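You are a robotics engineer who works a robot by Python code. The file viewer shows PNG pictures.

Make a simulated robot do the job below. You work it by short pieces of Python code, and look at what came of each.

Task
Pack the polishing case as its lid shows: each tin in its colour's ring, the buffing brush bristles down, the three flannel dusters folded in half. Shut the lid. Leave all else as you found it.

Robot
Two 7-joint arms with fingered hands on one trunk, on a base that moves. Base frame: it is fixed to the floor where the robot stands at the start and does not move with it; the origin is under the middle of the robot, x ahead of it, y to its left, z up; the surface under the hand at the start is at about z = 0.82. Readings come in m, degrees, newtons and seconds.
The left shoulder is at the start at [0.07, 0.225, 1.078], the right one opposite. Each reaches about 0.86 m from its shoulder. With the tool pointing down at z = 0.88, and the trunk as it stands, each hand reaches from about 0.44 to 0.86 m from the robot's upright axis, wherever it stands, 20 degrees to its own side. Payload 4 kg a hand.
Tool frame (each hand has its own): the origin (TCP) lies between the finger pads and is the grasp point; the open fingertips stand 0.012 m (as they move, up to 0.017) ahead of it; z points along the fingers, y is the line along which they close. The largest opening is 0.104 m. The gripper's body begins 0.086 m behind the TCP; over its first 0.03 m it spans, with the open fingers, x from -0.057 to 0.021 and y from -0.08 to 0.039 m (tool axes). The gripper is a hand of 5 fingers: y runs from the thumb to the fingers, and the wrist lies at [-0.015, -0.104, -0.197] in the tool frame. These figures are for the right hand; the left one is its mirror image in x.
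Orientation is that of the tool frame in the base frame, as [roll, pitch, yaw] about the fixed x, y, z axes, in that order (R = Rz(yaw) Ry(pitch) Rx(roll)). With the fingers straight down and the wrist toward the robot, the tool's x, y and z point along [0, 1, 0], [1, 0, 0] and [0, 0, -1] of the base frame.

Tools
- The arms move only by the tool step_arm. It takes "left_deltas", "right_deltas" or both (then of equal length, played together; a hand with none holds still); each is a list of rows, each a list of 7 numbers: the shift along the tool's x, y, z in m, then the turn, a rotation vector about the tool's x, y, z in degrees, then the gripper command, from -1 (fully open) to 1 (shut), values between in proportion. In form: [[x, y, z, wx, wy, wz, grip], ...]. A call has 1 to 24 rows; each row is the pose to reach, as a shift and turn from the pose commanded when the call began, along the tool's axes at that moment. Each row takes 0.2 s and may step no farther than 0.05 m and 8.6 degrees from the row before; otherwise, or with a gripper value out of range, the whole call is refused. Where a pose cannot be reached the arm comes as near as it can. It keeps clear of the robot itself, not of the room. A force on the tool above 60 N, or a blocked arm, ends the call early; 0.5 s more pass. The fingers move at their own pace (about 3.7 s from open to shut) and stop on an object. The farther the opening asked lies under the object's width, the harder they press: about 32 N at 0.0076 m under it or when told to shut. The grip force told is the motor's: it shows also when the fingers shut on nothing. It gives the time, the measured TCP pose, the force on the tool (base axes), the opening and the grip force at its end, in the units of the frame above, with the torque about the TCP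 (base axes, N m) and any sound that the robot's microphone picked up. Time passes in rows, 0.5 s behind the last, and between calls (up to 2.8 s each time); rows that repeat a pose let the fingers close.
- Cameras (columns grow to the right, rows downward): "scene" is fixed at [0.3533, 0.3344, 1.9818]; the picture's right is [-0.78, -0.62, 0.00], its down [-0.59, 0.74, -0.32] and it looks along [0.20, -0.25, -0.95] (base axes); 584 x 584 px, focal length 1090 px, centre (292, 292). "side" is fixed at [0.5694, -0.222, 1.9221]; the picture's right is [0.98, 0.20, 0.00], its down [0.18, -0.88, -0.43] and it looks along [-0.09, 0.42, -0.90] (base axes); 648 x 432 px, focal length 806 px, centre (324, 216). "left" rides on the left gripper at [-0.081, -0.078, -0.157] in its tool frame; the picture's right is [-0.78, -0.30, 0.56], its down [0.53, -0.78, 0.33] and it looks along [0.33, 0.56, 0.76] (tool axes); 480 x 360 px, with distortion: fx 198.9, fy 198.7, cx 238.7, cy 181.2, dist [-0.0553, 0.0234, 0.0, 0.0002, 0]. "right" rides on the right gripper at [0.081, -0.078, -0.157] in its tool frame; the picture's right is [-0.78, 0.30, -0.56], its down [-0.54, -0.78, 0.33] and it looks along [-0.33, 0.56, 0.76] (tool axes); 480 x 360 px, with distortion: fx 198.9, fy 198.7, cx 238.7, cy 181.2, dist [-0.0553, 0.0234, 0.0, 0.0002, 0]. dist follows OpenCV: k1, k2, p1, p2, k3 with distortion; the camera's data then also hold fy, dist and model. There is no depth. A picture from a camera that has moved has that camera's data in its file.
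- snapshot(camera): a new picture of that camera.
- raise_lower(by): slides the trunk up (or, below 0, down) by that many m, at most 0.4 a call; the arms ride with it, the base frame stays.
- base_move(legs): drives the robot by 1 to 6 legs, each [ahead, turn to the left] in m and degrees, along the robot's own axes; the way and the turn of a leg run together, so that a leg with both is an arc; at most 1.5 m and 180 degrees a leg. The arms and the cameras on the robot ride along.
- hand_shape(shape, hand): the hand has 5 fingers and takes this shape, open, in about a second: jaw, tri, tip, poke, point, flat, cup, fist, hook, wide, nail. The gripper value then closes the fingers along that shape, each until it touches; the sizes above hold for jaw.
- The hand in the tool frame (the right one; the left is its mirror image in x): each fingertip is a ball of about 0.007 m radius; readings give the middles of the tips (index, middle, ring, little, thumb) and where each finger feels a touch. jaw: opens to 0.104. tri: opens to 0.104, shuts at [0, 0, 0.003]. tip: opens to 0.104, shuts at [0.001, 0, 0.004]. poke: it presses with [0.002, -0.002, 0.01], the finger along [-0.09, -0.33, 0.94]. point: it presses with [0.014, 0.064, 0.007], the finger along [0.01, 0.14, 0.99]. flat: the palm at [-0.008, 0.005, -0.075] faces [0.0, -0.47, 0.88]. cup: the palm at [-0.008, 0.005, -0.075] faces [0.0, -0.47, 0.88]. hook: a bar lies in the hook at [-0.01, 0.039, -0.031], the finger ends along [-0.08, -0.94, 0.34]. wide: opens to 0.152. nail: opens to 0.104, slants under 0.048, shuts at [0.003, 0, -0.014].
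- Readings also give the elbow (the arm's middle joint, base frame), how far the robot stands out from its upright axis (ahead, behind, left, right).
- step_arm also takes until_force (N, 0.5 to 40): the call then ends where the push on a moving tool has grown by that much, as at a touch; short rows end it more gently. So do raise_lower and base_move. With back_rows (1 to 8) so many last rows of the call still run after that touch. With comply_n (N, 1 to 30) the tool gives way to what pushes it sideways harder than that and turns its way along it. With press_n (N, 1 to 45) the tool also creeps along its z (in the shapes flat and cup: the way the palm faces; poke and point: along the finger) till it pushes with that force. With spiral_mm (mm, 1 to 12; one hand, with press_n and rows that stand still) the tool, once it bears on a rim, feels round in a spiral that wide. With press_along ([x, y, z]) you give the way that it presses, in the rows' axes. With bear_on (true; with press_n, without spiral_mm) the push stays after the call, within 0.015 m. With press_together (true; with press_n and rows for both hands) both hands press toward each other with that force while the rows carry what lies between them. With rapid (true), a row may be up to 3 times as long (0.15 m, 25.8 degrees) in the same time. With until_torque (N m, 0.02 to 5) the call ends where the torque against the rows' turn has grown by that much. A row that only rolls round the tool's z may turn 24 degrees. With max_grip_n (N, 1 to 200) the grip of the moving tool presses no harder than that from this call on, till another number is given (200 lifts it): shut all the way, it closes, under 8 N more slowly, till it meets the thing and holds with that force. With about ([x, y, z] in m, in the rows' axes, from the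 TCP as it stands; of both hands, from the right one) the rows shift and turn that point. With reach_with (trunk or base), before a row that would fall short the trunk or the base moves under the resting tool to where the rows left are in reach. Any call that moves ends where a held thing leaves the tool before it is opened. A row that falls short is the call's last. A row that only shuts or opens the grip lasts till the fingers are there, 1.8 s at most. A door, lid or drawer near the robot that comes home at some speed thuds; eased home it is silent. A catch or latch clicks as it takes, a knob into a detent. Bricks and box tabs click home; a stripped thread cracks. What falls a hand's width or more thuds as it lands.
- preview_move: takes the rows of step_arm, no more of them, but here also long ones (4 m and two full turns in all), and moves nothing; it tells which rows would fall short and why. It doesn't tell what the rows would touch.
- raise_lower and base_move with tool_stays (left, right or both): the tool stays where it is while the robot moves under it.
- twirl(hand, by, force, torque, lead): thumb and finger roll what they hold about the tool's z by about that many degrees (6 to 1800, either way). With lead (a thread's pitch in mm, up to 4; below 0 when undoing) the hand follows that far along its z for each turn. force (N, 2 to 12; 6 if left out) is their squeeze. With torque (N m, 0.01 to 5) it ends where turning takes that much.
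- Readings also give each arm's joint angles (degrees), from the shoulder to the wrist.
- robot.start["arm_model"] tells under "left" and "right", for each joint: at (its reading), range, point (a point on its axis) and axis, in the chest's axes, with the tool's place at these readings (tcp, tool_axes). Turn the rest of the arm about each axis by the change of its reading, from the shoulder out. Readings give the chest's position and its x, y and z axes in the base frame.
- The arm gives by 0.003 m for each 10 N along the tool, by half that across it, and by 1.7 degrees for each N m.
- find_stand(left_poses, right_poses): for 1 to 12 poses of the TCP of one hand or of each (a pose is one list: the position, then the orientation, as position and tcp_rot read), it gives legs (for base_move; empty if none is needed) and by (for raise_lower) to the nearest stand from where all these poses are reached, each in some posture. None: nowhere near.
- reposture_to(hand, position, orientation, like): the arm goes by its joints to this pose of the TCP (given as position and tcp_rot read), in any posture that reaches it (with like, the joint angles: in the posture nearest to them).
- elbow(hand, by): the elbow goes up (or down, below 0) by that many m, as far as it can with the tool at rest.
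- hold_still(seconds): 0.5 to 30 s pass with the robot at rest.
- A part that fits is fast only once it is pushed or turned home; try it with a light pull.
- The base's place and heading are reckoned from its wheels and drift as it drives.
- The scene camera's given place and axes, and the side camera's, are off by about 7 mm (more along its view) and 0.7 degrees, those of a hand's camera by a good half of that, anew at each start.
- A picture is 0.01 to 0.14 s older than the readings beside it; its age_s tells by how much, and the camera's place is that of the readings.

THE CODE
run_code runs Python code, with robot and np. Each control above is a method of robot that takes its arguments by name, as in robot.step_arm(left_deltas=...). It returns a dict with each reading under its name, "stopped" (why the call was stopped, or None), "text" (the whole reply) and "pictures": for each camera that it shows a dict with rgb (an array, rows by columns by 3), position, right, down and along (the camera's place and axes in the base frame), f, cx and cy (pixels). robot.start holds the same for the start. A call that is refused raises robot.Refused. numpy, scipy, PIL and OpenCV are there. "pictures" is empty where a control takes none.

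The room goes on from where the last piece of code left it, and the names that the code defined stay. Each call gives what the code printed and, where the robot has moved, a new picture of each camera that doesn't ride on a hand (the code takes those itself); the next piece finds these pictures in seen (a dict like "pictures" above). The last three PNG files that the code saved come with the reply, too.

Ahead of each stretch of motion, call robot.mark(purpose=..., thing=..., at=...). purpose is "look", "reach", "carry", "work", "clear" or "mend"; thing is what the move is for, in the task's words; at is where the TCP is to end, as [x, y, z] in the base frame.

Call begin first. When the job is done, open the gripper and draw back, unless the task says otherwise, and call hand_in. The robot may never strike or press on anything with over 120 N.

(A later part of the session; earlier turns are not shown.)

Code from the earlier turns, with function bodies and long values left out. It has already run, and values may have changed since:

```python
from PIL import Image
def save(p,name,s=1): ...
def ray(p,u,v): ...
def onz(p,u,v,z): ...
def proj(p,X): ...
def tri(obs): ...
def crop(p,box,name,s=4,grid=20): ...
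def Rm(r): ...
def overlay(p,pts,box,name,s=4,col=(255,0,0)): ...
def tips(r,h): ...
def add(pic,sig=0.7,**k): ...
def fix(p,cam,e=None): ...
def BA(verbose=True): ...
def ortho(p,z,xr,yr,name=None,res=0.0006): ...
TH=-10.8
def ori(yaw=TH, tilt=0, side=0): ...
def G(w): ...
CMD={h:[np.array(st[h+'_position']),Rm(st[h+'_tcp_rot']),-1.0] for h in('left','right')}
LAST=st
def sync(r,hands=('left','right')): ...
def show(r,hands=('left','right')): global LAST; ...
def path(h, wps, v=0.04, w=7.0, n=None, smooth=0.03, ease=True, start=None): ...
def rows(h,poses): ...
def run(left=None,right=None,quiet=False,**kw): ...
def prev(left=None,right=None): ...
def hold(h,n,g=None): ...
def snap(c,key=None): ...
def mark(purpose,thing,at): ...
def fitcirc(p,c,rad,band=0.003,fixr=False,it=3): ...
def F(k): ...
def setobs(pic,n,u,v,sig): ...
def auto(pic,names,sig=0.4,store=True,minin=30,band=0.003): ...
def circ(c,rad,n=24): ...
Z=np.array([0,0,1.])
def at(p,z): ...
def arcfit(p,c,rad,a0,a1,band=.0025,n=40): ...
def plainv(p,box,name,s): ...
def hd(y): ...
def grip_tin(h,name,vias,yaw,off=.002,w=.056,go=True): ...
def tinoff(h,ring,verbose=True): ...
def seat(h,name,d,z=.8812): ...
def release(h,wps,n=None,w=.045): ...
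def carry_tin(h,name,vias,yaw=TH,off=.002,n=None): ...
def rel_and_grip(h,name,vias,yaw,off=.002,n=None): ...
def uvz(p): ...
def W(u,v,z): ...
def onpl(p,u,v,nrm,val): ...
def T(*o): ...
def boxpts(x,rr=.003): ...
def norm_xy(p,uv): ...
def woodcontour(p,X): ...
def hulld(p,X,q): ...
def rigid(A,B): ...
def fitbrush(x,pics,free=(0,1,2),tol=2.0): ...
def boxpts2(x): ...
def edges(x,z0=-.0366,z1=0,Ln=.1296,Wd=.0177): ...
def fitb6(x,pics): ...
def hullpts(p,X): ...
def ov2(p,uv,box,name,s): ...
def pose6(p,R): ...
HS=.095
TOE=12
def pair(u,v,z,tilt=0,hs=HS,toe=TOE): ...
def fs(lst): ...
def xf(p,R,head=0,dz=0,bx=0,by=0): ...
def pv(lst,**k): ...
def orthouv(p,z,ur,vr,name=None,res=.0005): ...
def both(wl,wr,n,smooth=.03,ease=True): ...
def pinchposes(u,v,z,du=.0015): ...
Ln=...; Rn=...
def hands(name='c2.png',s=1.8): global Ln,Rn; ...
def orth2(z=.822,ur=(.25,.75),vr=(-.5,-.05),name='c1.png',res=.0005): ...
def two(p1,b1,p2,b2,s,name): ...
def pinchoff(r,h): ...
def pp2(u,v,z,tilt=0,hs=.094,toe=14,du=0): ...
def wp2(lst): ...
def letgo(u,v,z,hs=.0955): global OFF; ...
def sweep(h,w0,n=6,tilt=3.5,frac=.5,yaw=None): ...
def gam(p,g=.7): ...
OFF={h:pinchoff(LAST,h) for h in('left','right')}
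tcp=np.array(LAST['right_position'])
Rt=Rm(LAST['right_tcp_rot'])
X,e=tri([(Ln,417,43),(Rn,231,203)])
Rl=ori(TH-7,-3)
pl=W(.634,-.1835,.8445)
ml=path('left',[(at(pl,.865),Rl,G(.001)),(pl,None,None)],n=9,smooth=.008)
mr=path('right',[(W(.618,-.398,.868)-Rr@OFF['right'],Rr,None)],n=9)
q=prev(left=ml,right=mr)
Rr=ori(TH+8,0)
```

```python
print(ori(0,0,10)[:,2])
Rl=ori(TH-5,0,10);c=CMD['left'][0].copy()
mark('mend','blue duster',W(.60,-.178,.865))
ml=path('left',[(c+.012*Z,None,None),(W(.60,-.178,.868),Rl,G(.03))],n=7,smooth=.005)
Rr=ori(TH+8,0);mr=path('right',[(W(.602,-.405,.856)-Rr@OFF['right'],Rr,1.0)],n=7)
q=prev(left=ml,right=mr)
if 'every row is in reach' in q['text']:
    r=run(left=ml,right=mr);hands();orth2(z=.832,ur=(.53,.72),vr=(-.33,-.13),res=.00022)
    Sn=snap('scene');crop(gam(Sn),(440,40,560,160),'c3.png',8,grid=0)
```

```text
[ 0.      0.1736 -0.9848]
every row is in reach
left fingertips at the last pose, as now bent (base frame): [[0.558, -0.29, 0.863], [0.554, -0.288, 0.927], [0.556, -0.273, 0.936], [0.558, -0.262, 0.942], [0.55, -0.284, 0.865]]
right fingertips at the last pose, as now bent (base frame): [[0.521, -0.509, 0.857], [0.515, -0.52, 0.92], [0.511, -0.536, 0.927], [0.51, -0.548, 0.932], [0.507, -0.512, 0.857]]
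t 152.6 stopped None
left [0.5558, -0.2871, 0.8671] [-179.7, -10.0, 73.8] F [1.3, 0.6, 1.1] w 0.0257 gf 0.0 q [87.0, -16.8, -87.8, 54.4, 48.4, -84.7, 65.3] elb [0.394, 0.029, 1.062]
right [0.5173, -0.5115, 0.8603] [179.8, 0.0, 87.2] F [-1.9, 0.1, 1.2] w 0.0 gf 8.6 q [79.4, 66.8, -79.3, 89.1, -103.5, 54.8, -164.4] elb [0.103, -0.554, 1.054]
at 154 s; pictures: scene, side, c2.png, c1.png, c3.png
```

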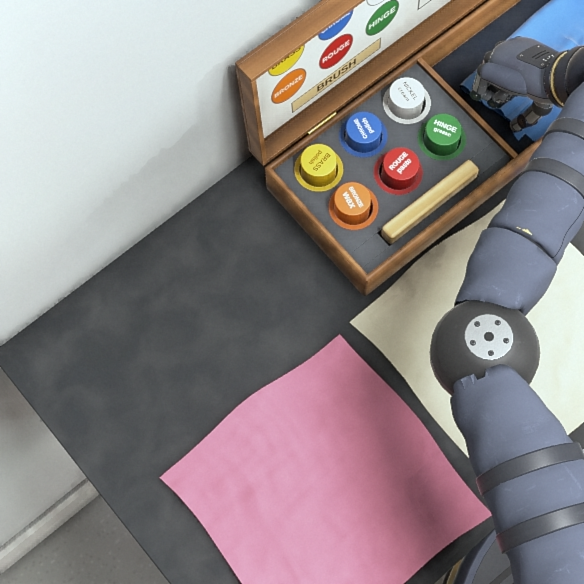

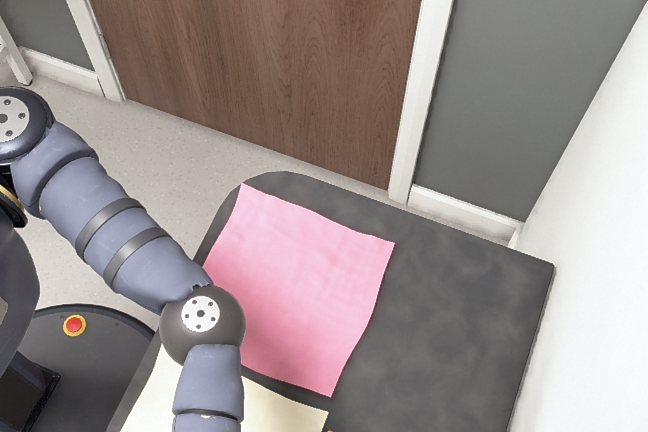

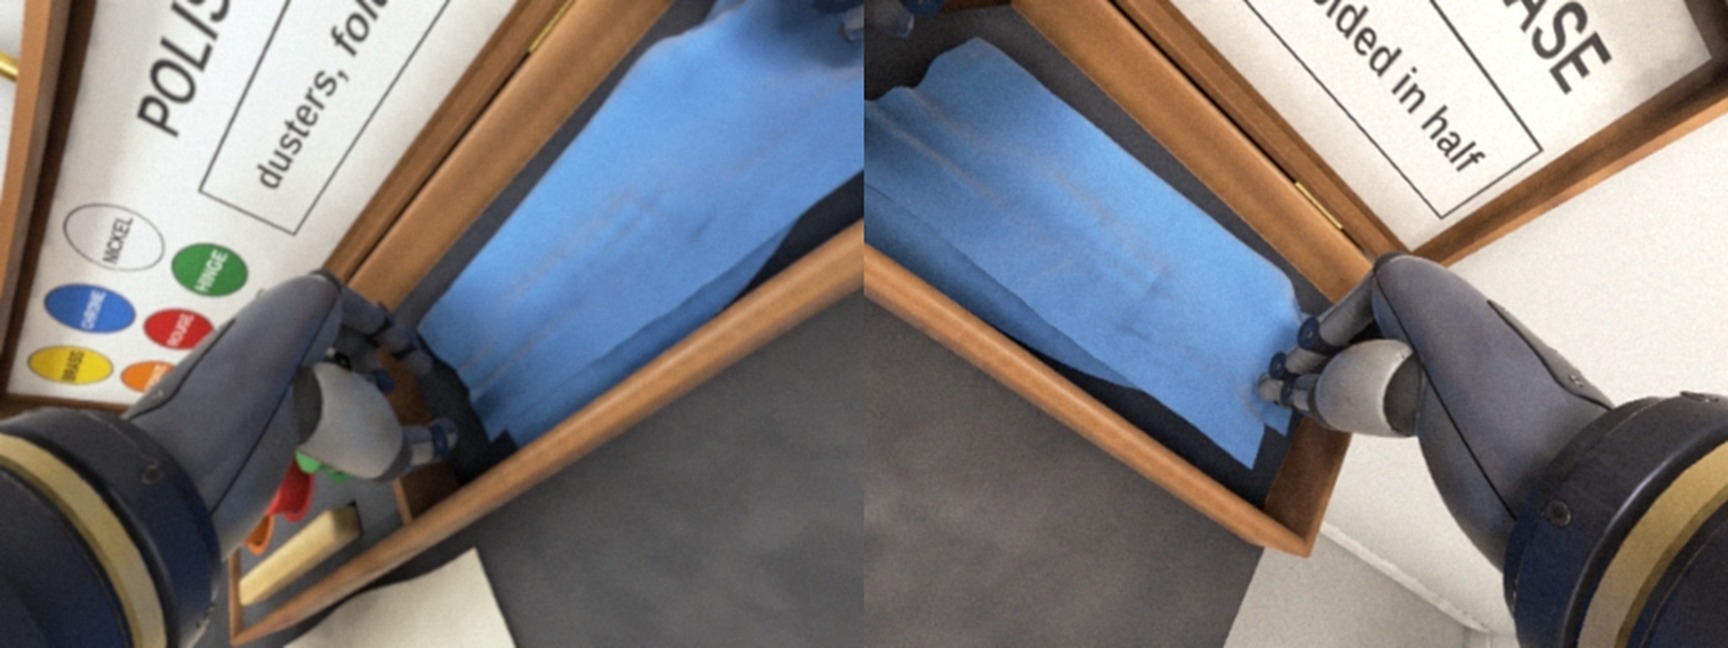

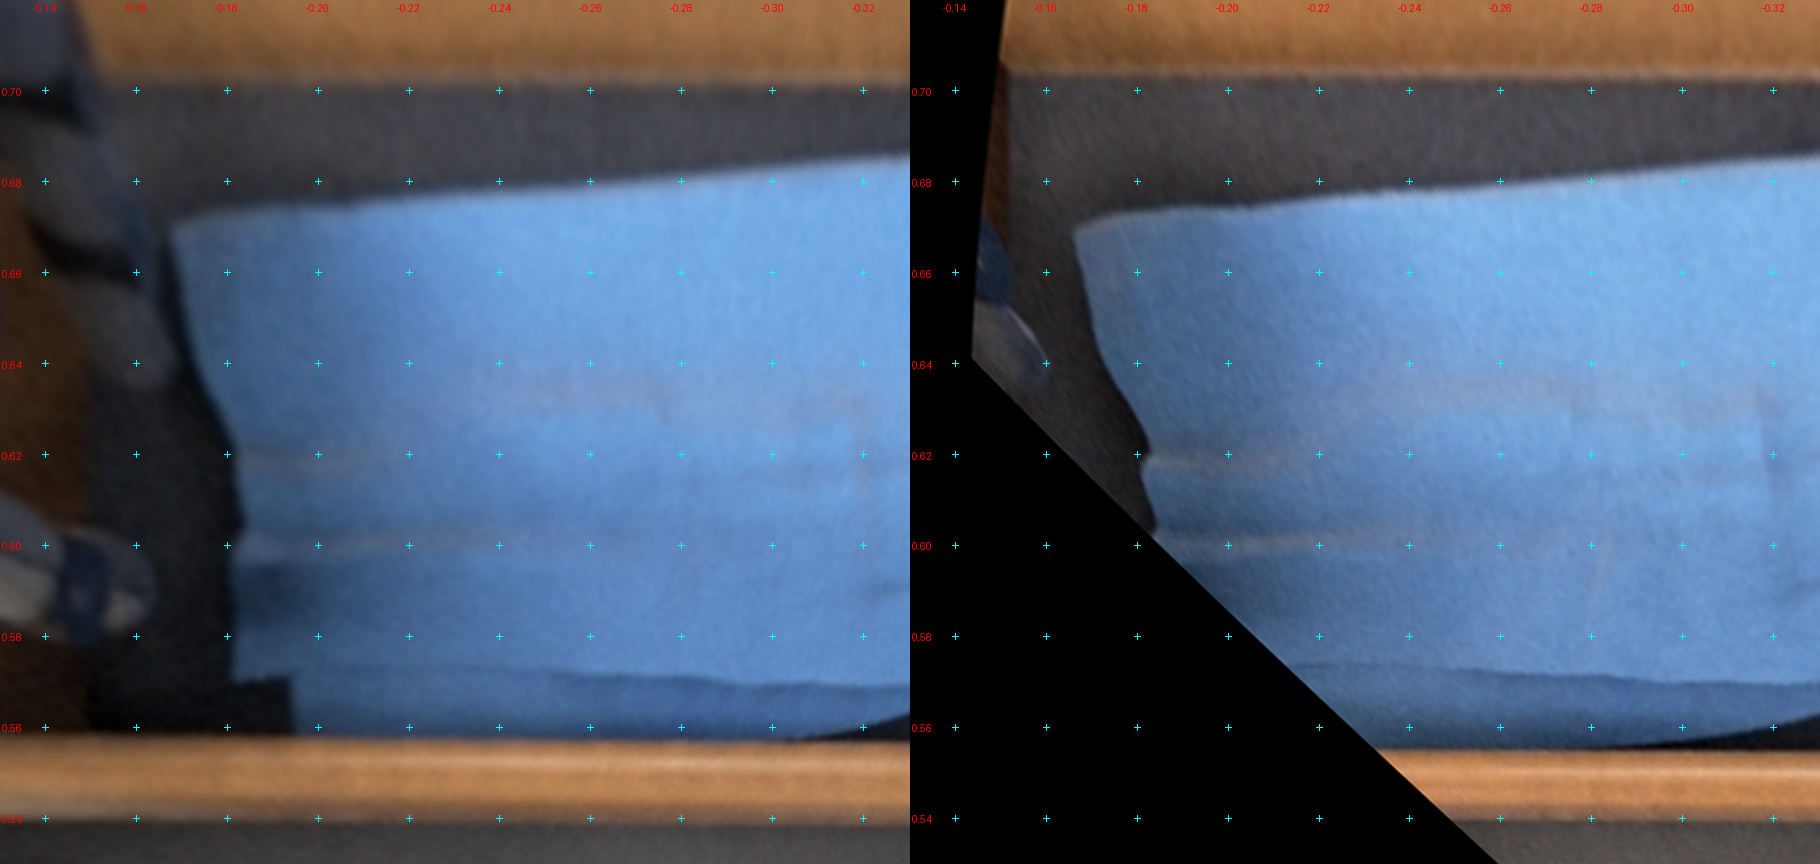

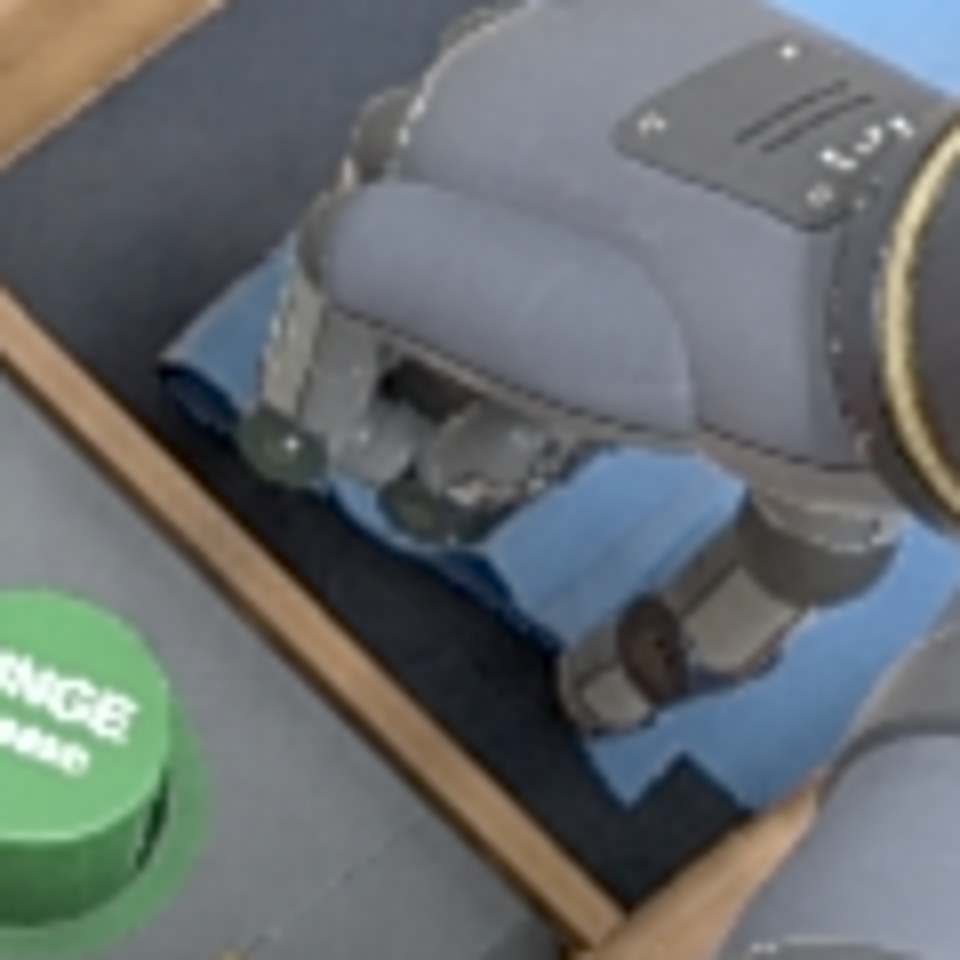

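```python
for h in CMD: print(h,uvz(CMD[h][0]),CMD[h][2])
hands();orth2(z=.832,ur=(.5,.75))
```

```text
left [ 0.6   -0.178  0.868] 0.423076923076923
right [ 0.6038 -0.4054  0.8603] 1.0
at 154 s; pictures: c2.png, c1.png
```

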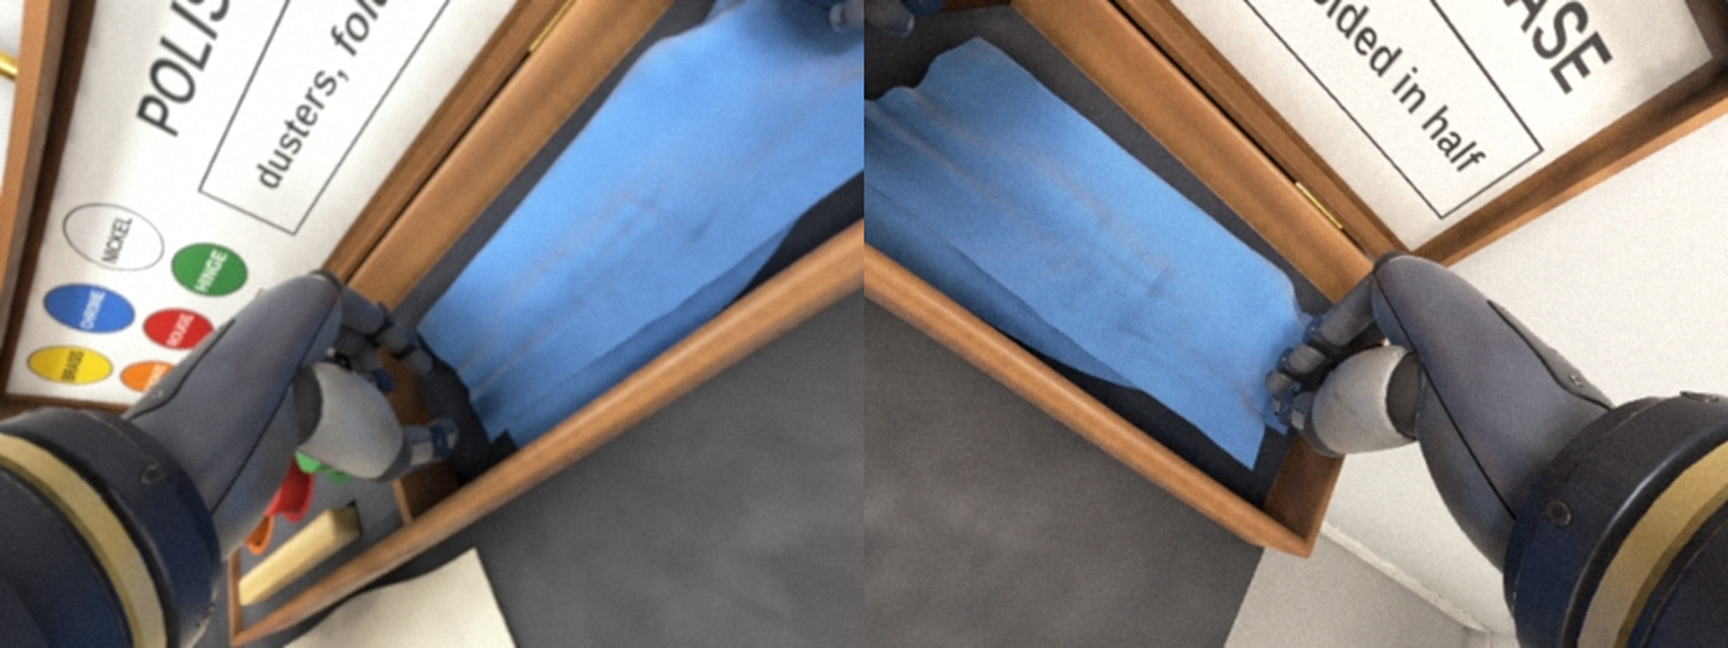

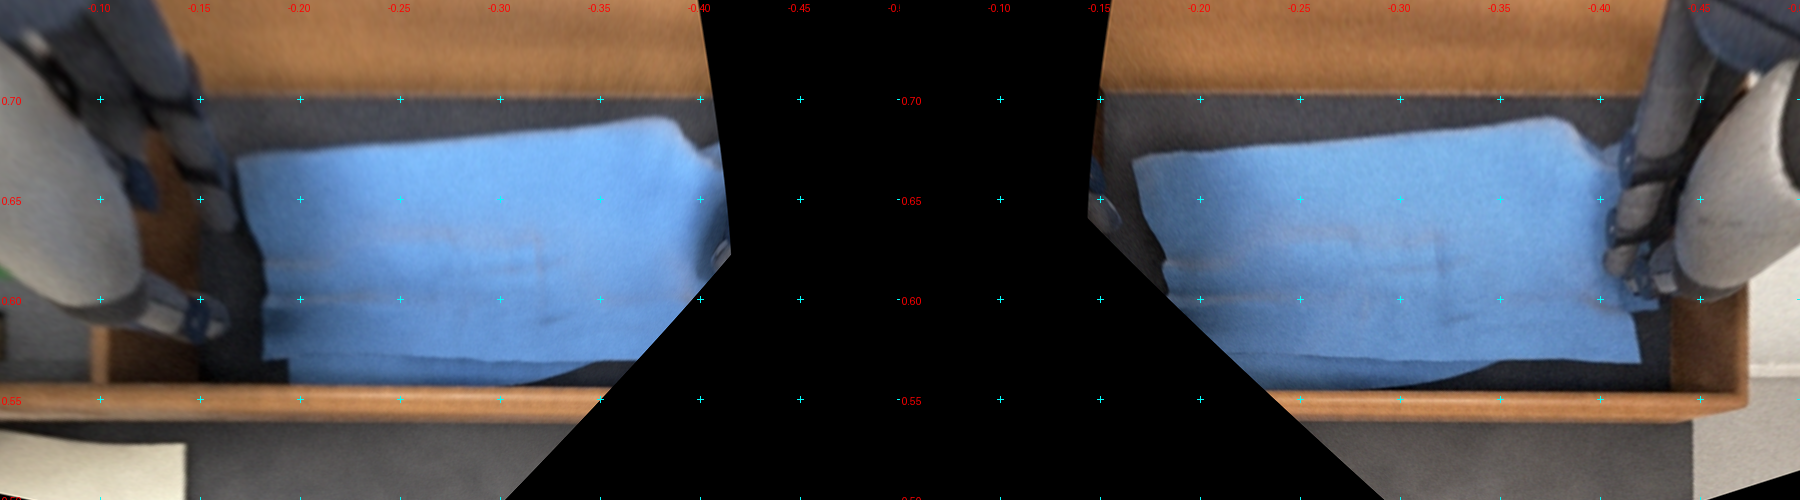

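```python
print(LAST['text'])
S=snap('scene','s_c0')
im=orthouv(S,z=.823,ur=(.24,.76),vr=(-.46,.42)) if False else None
```

```text
clock: 152.6
left_position: [0.5558, -0.2871, 0.8671]
left_tcp_rot: [-179.7, -10.0, 73.8]
left_wrist_force: [1.3, 0.6, 1.1]
left_torque: [-0.04, 0.12, -0.06]
left_gripper_width: 0.0257
left_grasp_force: 0.0
left_shape: tip
left_fingertips: [[-0.0001, 0.022, 0.0046], [0.0087, -0.0039, -0.0478], [0.025, -0.0068, -0.0561], [0.0359, -0.0074, -0.062], [-0.0002, -0.0228, 0.0036]]
left_joint angles: [87.0, -16.8, -87.8, 54.4, 48.4, -84.7, 65.3]
left_elbow: [0.394, 0.029, 1.062]
right_position: [0.5173, -0.5115, 0.8603]
right_tcp_rot: [179.8, 0.0, 87.2]
right_wrist_force: [-1.9, 0.1, 1.2]
right_torque: [0.26, -0.38, 0.22]
right_gripper_width: 0.0
right_grasp_force: 8.6
right_shape: tip
right_fingertips: [[0.009, -0.0018, 0.0015], [-0.0092, -0.0015, -0.0592], [-0.0248, -0.0041, -0.0658], [-0.0371, -0.0054, -0.0711], [-0.0033, 0.0002, 0.0027]]
right_joint angles: [79.4, 66.8, -79.3, 89.1, -103.5, 54.8, -164.4]
right_elbow: [0.103, -0.554, 1.054]
left joints allow a turn about the tool's z of: [80.0, -10.0]
right joints allow a turn about the tool's z of: [160.0, 0.0]
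trunk travel left (down, up): [-0.572, 0.368]
robot x, y, heading: [-0.0016, -0.0004, -12.1]
stands out: [0.66, 0.27, 0.31, 0.59]
chest position: [0.0, -0.0004, 1.0772]
chest axes: [[0.9779, -0.2093, -0.0001], [0.2093, 0.9779, 0.0004], [0.0, -0.0004, 1.0]]
at 154 s; pictures: none, as the robot has not moved
```

```python
print(HS,TOE)
OFF={'left':np.zeros(3),'right':np.zeros(3)}
(pl,Rl),(pr,Rr)=pair(.545,-.265,.95,tilt=0,hs=.105,toe=10)
wl=[(W(.598,-.178,.905),None,G(.045)),(pl,Rl,G(.045))]
wr=[(W(.602,-.402,.90),None,G(.034)),(pr,Rr,G(.034))]
d=both(wl,wr,8,smooth=.02)
r=prev(**d)
```

```text
0.095 12
every row is in reach
left fingertips at the last pose, as now bent (base frame): [[0.526, -0.267, 0.944], [0.504, -0.25, 0.997], [0.508, -0.233, 1.005], [0.511, -0.223, 1.011], [0.484, -0.251, 0.946]]
right fingertips at the last pose, as now bent (base frame): [[0.47, -0.462, 0.945], [0.462, -0.474, 0.998], [0.459, -0.49, 1.006], [0.458, -0.502, 1.013], [0.461, -0.469, 0.948]]
at 154 s; pictures: scene, side
```

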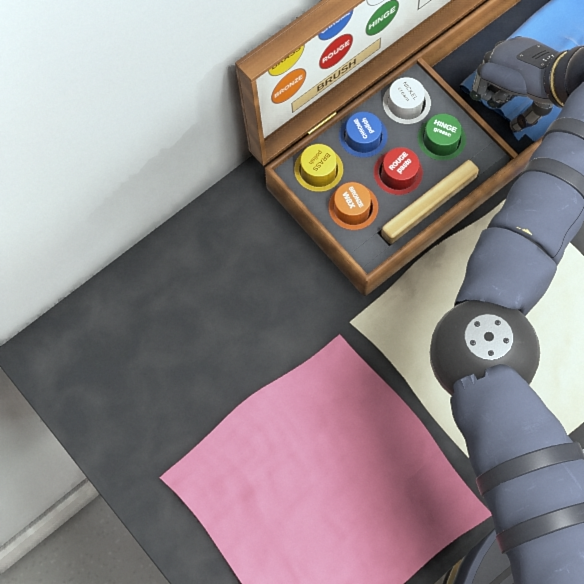

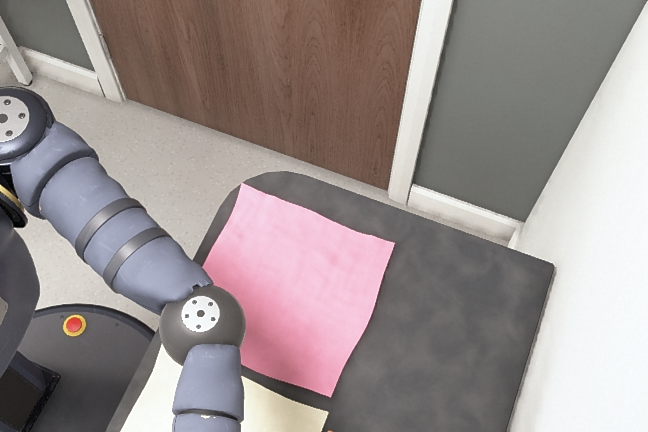

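```python
mark('clear','blue flannel duster',pl)
r=run(**d)
hands();orth2(z=.832,ur=(.5,.75))
```

```text
t 156.5 stopped None
left [0.505, -0.2595, 0.9491] [-179.9, -0.1, 69.2] F [2.1, 0.0, 1.6] w 0.0408 gf 0.0 q [96.6, -3.1, -85.6, 80.6, 60.2, -85.5, 75.3] elb [0.427, 0.1, 1.117]
right [0.4659, -0.466, 0.9497] [180.0, 0.1, 89.3] F [-0.8, -1.4, -0.2] w 0.0367 gf 0.1 q [89.2, 73.0, -76.8, 104.4, -100.3, 67.4, -158.4] elb [0.069, -0.562, 1.081]
at 156 s; pictures: scene, side, c2.png, c1.png
```

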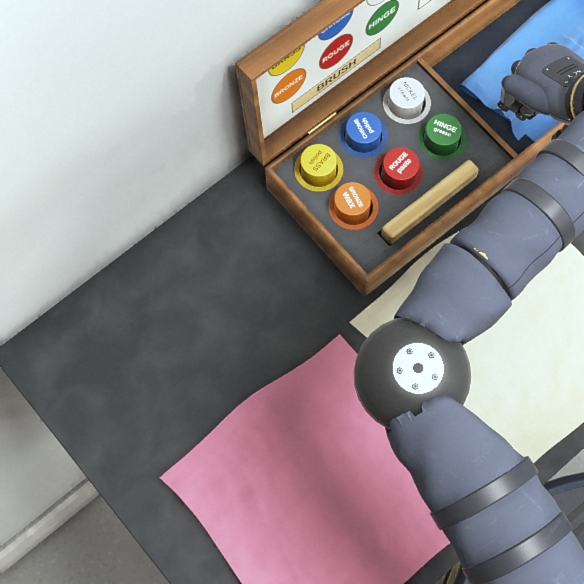

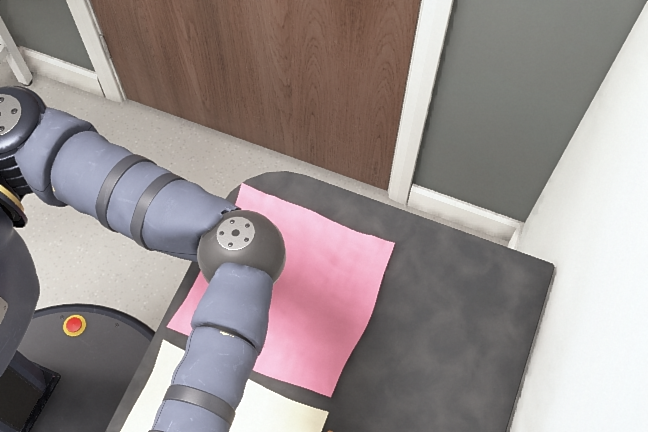

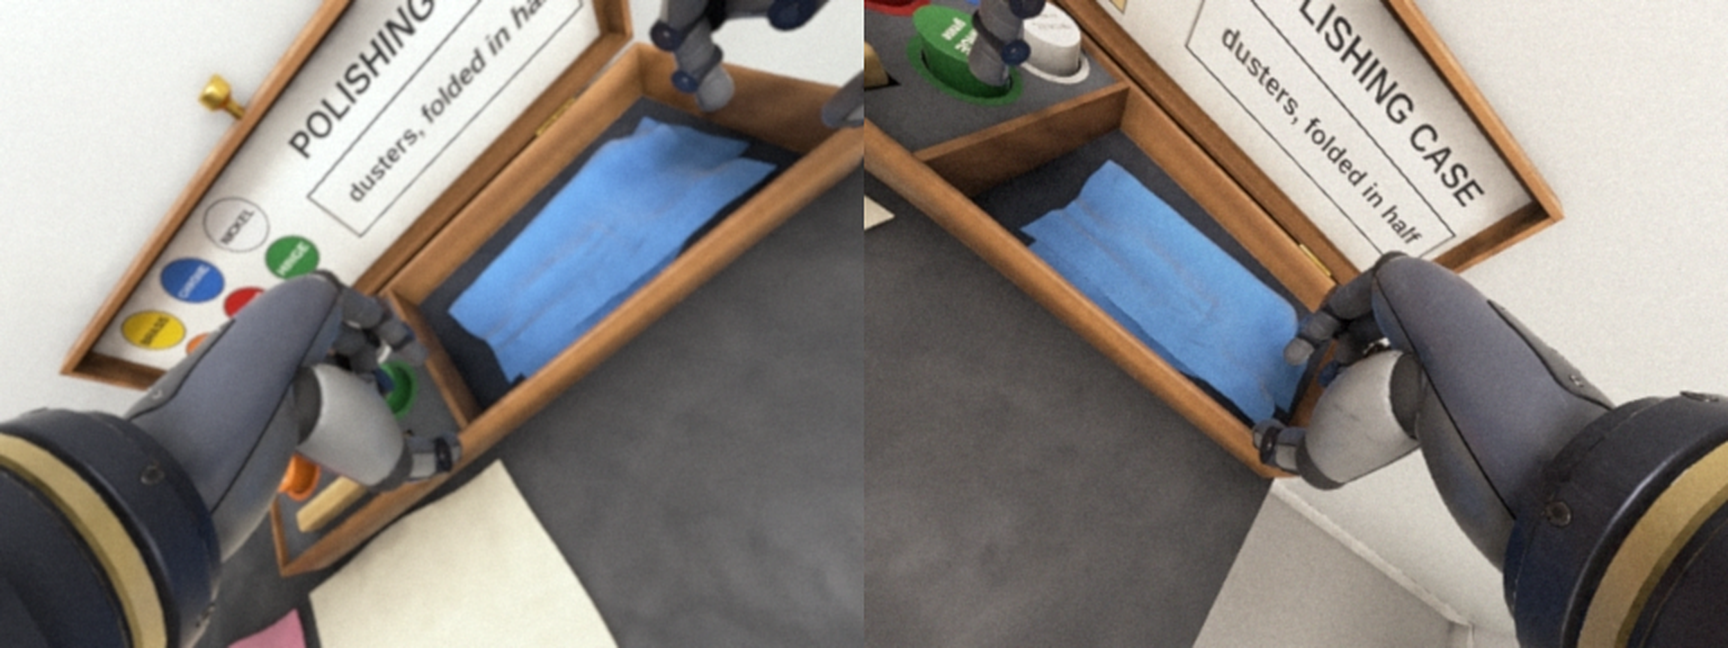

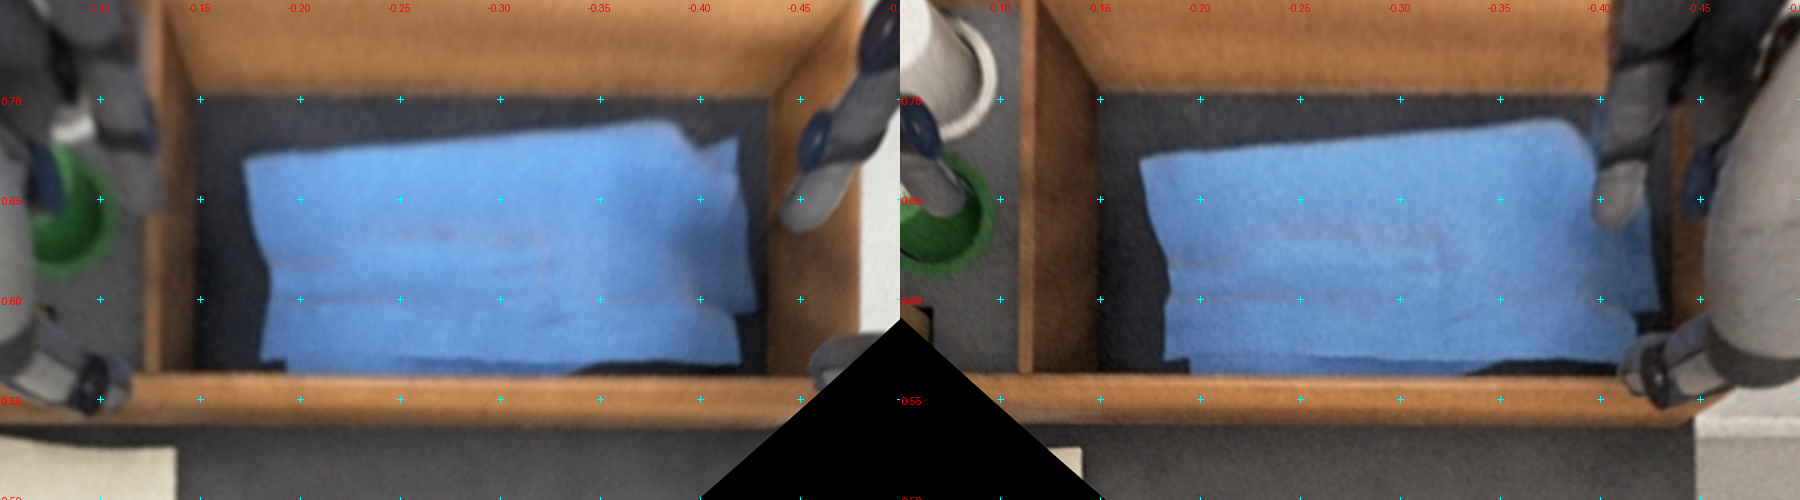

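```python
import cv2
def stack(cam,n=6):
    ims=[snap(cam) for _ in range(n)];p=dict(ims[0]);p['rgb']=np.mean([i['rgb'].astype(float) for i in ims],0);return p
La=stack('left');Ra=stack('right')
def enh(p,box,s,lo=None,hi=None):
    a=p['rgb'][box[1]:box[3],box[0]:box[2]].astype(np.float32)
    a=cv2.resize(a,None,fx=s,fy=s,interpolation=cv2.INTER_CUBIC)
    g=a[...,1]+a[...,0]
    lo=lo or np.percentile(g,30);hi=hi or np.percentile(g,99)
    g=np.clip((g-lo)/(hi-lo),0,1)*255
    return np.hstack([np.clip(a,0,255),np.repeat(g[...,None],3,2)]).astype(np.uint8)
Image.fromarray(enh(La,(320,50,440,140),7,130,330)).save('c1.png')
Image.fromarray(enh(Ra,(170,140,270,250),7,130,330)).save('c2.png')
```

```text
at 156 s; pictures: c1.png, c2.png
```

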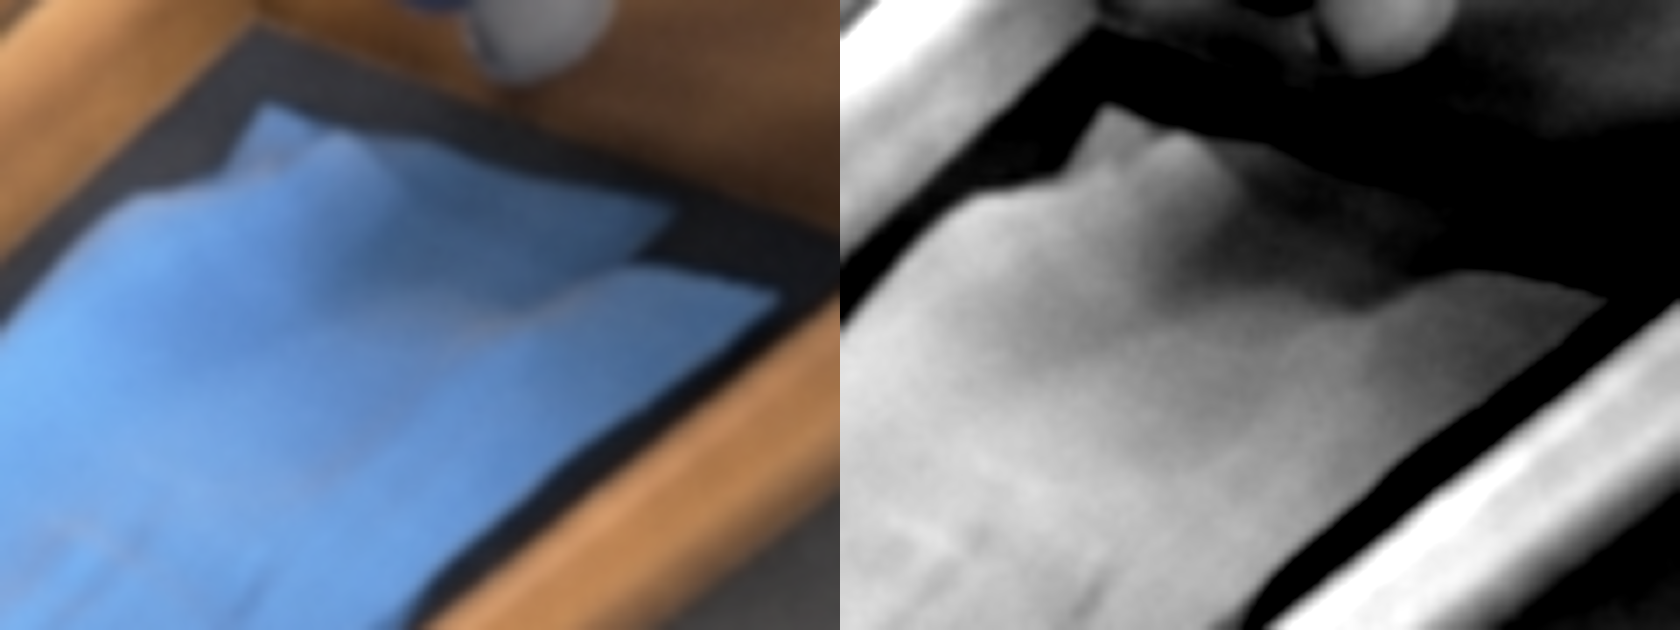

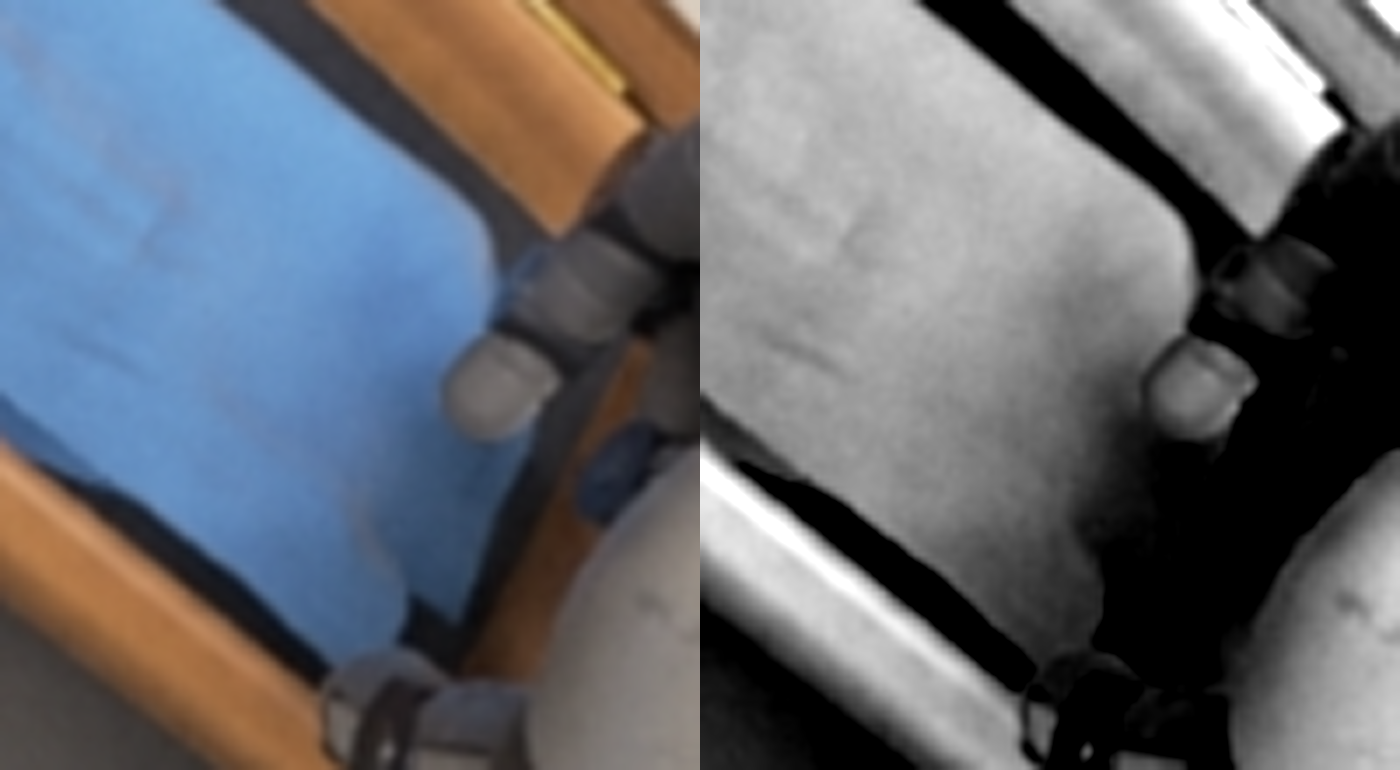

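```python
print(LAST['left_fingertips'][0],LAST['left_fingertips'][4],LAST['right_fingertips'][0],LAST['right_fingertips'][4])
vc=-.0115
Rl=ori(TH-12,0);Rr=ori(TH+12,0)
pl=W(.4075,vc+.095,.8345);pr=W(.404,vc-.095,.8355)
wl=[(W(.43,.04,.935),Rl,G(.044)),(at(pl,.875),Rl,None),(pl,Rl,None)]
wr=[(W(.43,-.155,.935),Rr,G(.034)),(at(pr,.875),Rr,None),(pr,Rr,None)]
d=both(wl,wr,14,smooth=.035)
r=prev(**d)
if 'every row is in reach' in r['text']:
    mark('reach','cream flannel duster',pl)
    r=run(**d)
    hands();orth2(z=.823,ur=(.25,.58),vr=(-.2,.2))
```

```text
[0.0005, 0.0294, 0.0047] [-0.0001, -0.0303, 0.0036] [0.0002, 0.0239, 0.0041] [-0.0012, -0.0256, 0.0027]
every row is in reach
left fingertips at the last pose, as now bent (base frame): [[0.443, -0.005, 0.83], [0.415, 0.015, 0.883], [0.419, 0.032, 0.891], [0.423, 0.042, 0.897], [0.388, 0.018, 0.832]]
right fingertips at the last pose, as now bent (base frame): [[0.401, -0.18, 0.832], [0.373, -0.189, 0.883], [0.371, -0.205, 0.891], [0.37, -0.216, 0.898], [0.352, -0.182, 0.833]]
t 159.6 stopped None
left [0.4157, 0.0068, 0.8346] [-179.7, -0.3, 67.0] F [0.8, -0.3, 1.8] w 0.0437 gf 0.2 q [83.8, 43.3, -94.5, 139.6, 43.6, -85.8, 87.7] elb [0.406, 0.36, 1.048]
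right [0.3773, -0.1799, 0.8358] [179.9, -0.1, 91.1] F [-1.3, 0.3, 2.0] w 0.0367 gf 0.0 q [79.0, 45.6, -89.5, 139.9, -137.3, 85.3, -97.8] elb [0.21, -0.502, 1.03]
at 160 s; pictures: scene, side, c2.png, c1.png
```

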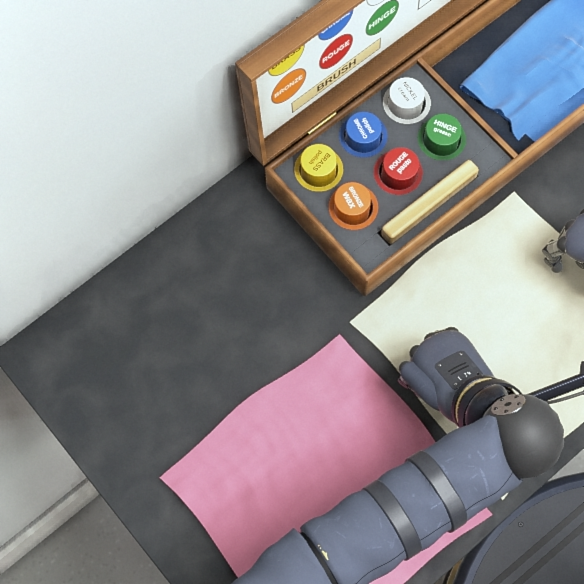

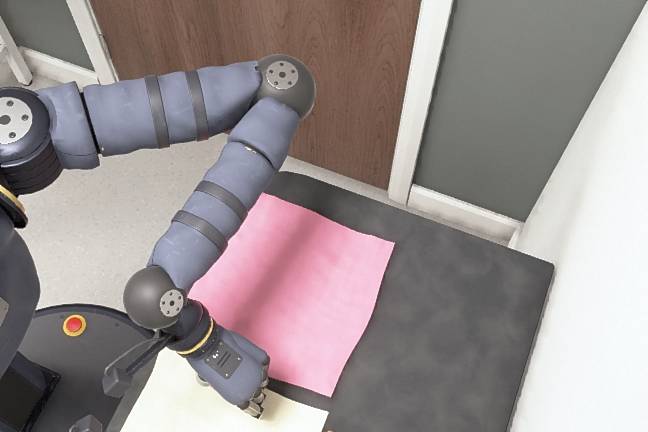

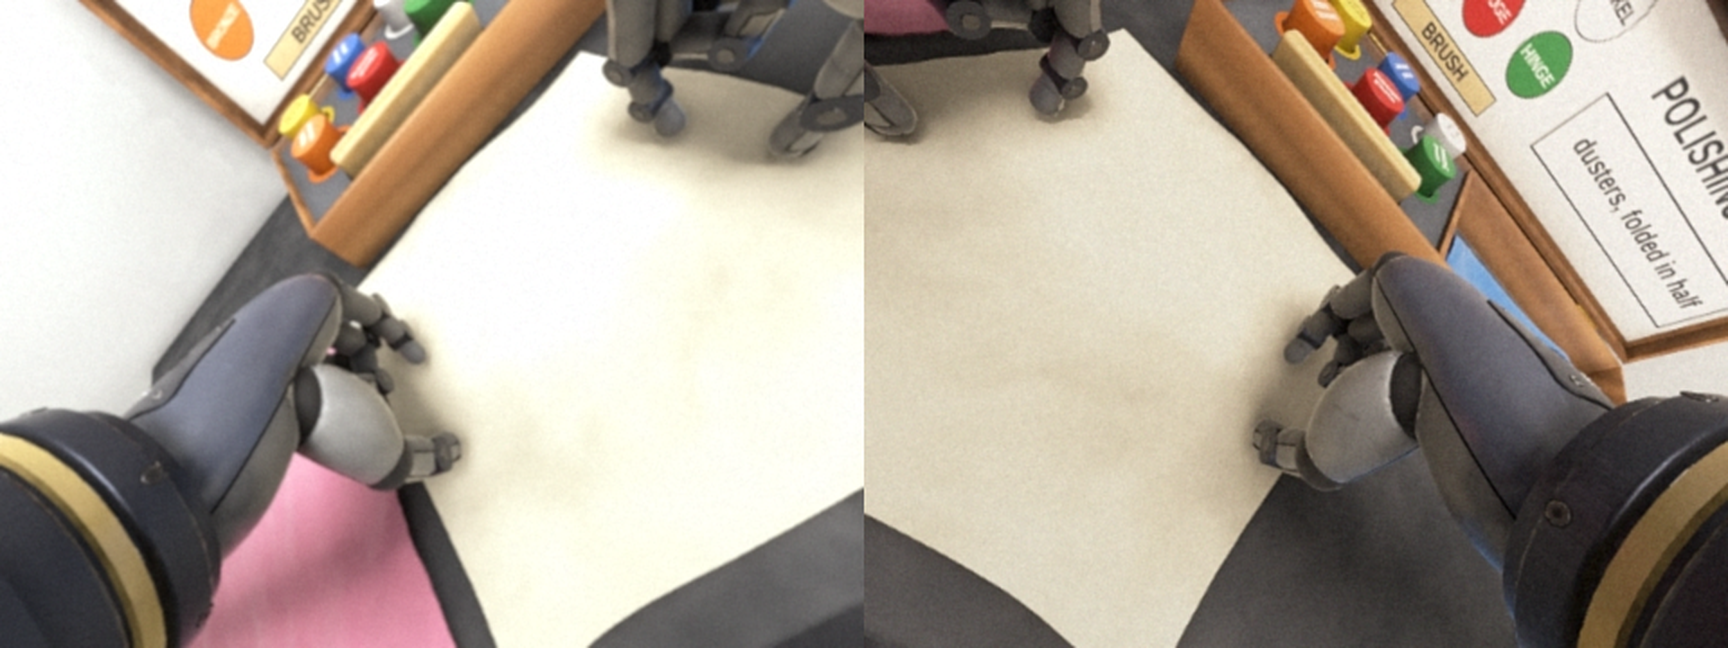

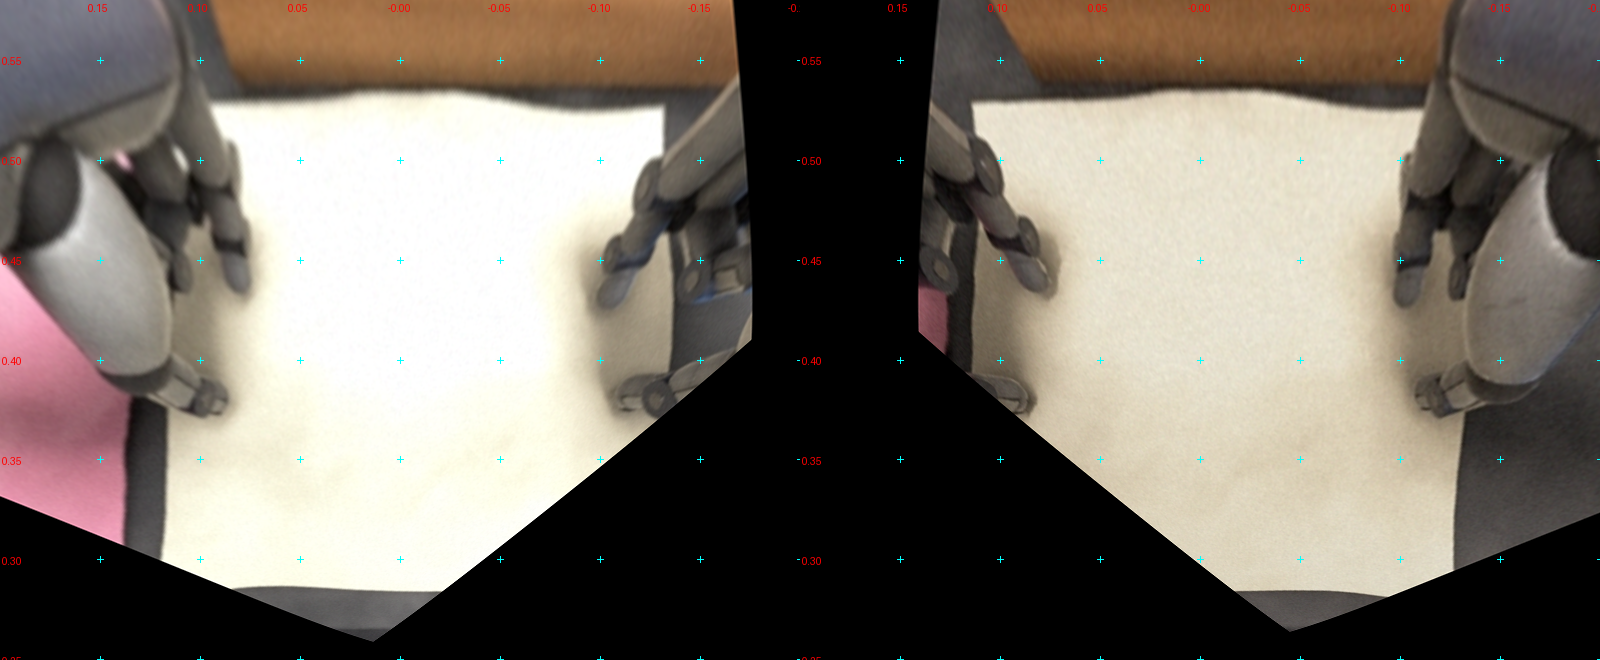

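```python
a=sweep('left',.044,n=8,tilt=0,frac=.5);b=sweep('right',.035,n=8,tilt=.5,frac=.35)
a[-1]=(a[-1][0],a[-1][1],1.0)
a=[a[0]]+a;b=[b[0]]+b
mark('work','cream flannel duster',a[-1][0])
r=run(left=a,right=b,press_n=7.5,max_grip_n=12)
for h in('left','right'): print(h,uvz(r[h+'_position']),r[h+'_fingertips'][0],r[h+'_fingertips'][4])
hands();orth2(z=.823,ur=(.25,.58),vr=(-.2,.2))
```

```text
off target {'left': array([-0.0032,  0.0005, -0.0042]), 'right': array([-0.0026,  0.001 , -0.0046])}
t 162.7 stopped None
left [0.433, -0.0024, 0.8303] [-179.8, -0.1, 66.9] F [-4.2, 1.2, 8.0] w 0.0113 gf 12.0 q [83.1, 42.3, -94.2, 135.2, 43.6, -83.4, 85.2] elb [0.409, 0.355, 1.044]
right [0.3865, -0.1791, 0.8309] [179.6, -0.2, 91.3] F [-6.0, 1.3, 6.5] w 0.0096 gf 12.6 q [78.4, 45.0, -89.9, 137.6, -138.2, 83.8, -98.9] elb [0.212, -0.5, 1.027]
left [0.4258 0.0788 0.8303] [-0.0024, 0.0069, 0.0024] [-0.0009, -0.009, 0.0007]
right [ 0.4132 -0.1035  0.8309] [0.0021, 0.001, 0.0018] [-0.0003, -0.0086, 0.0006]
at 163 s; pictures: scene, side, c2.png, c1.png
```

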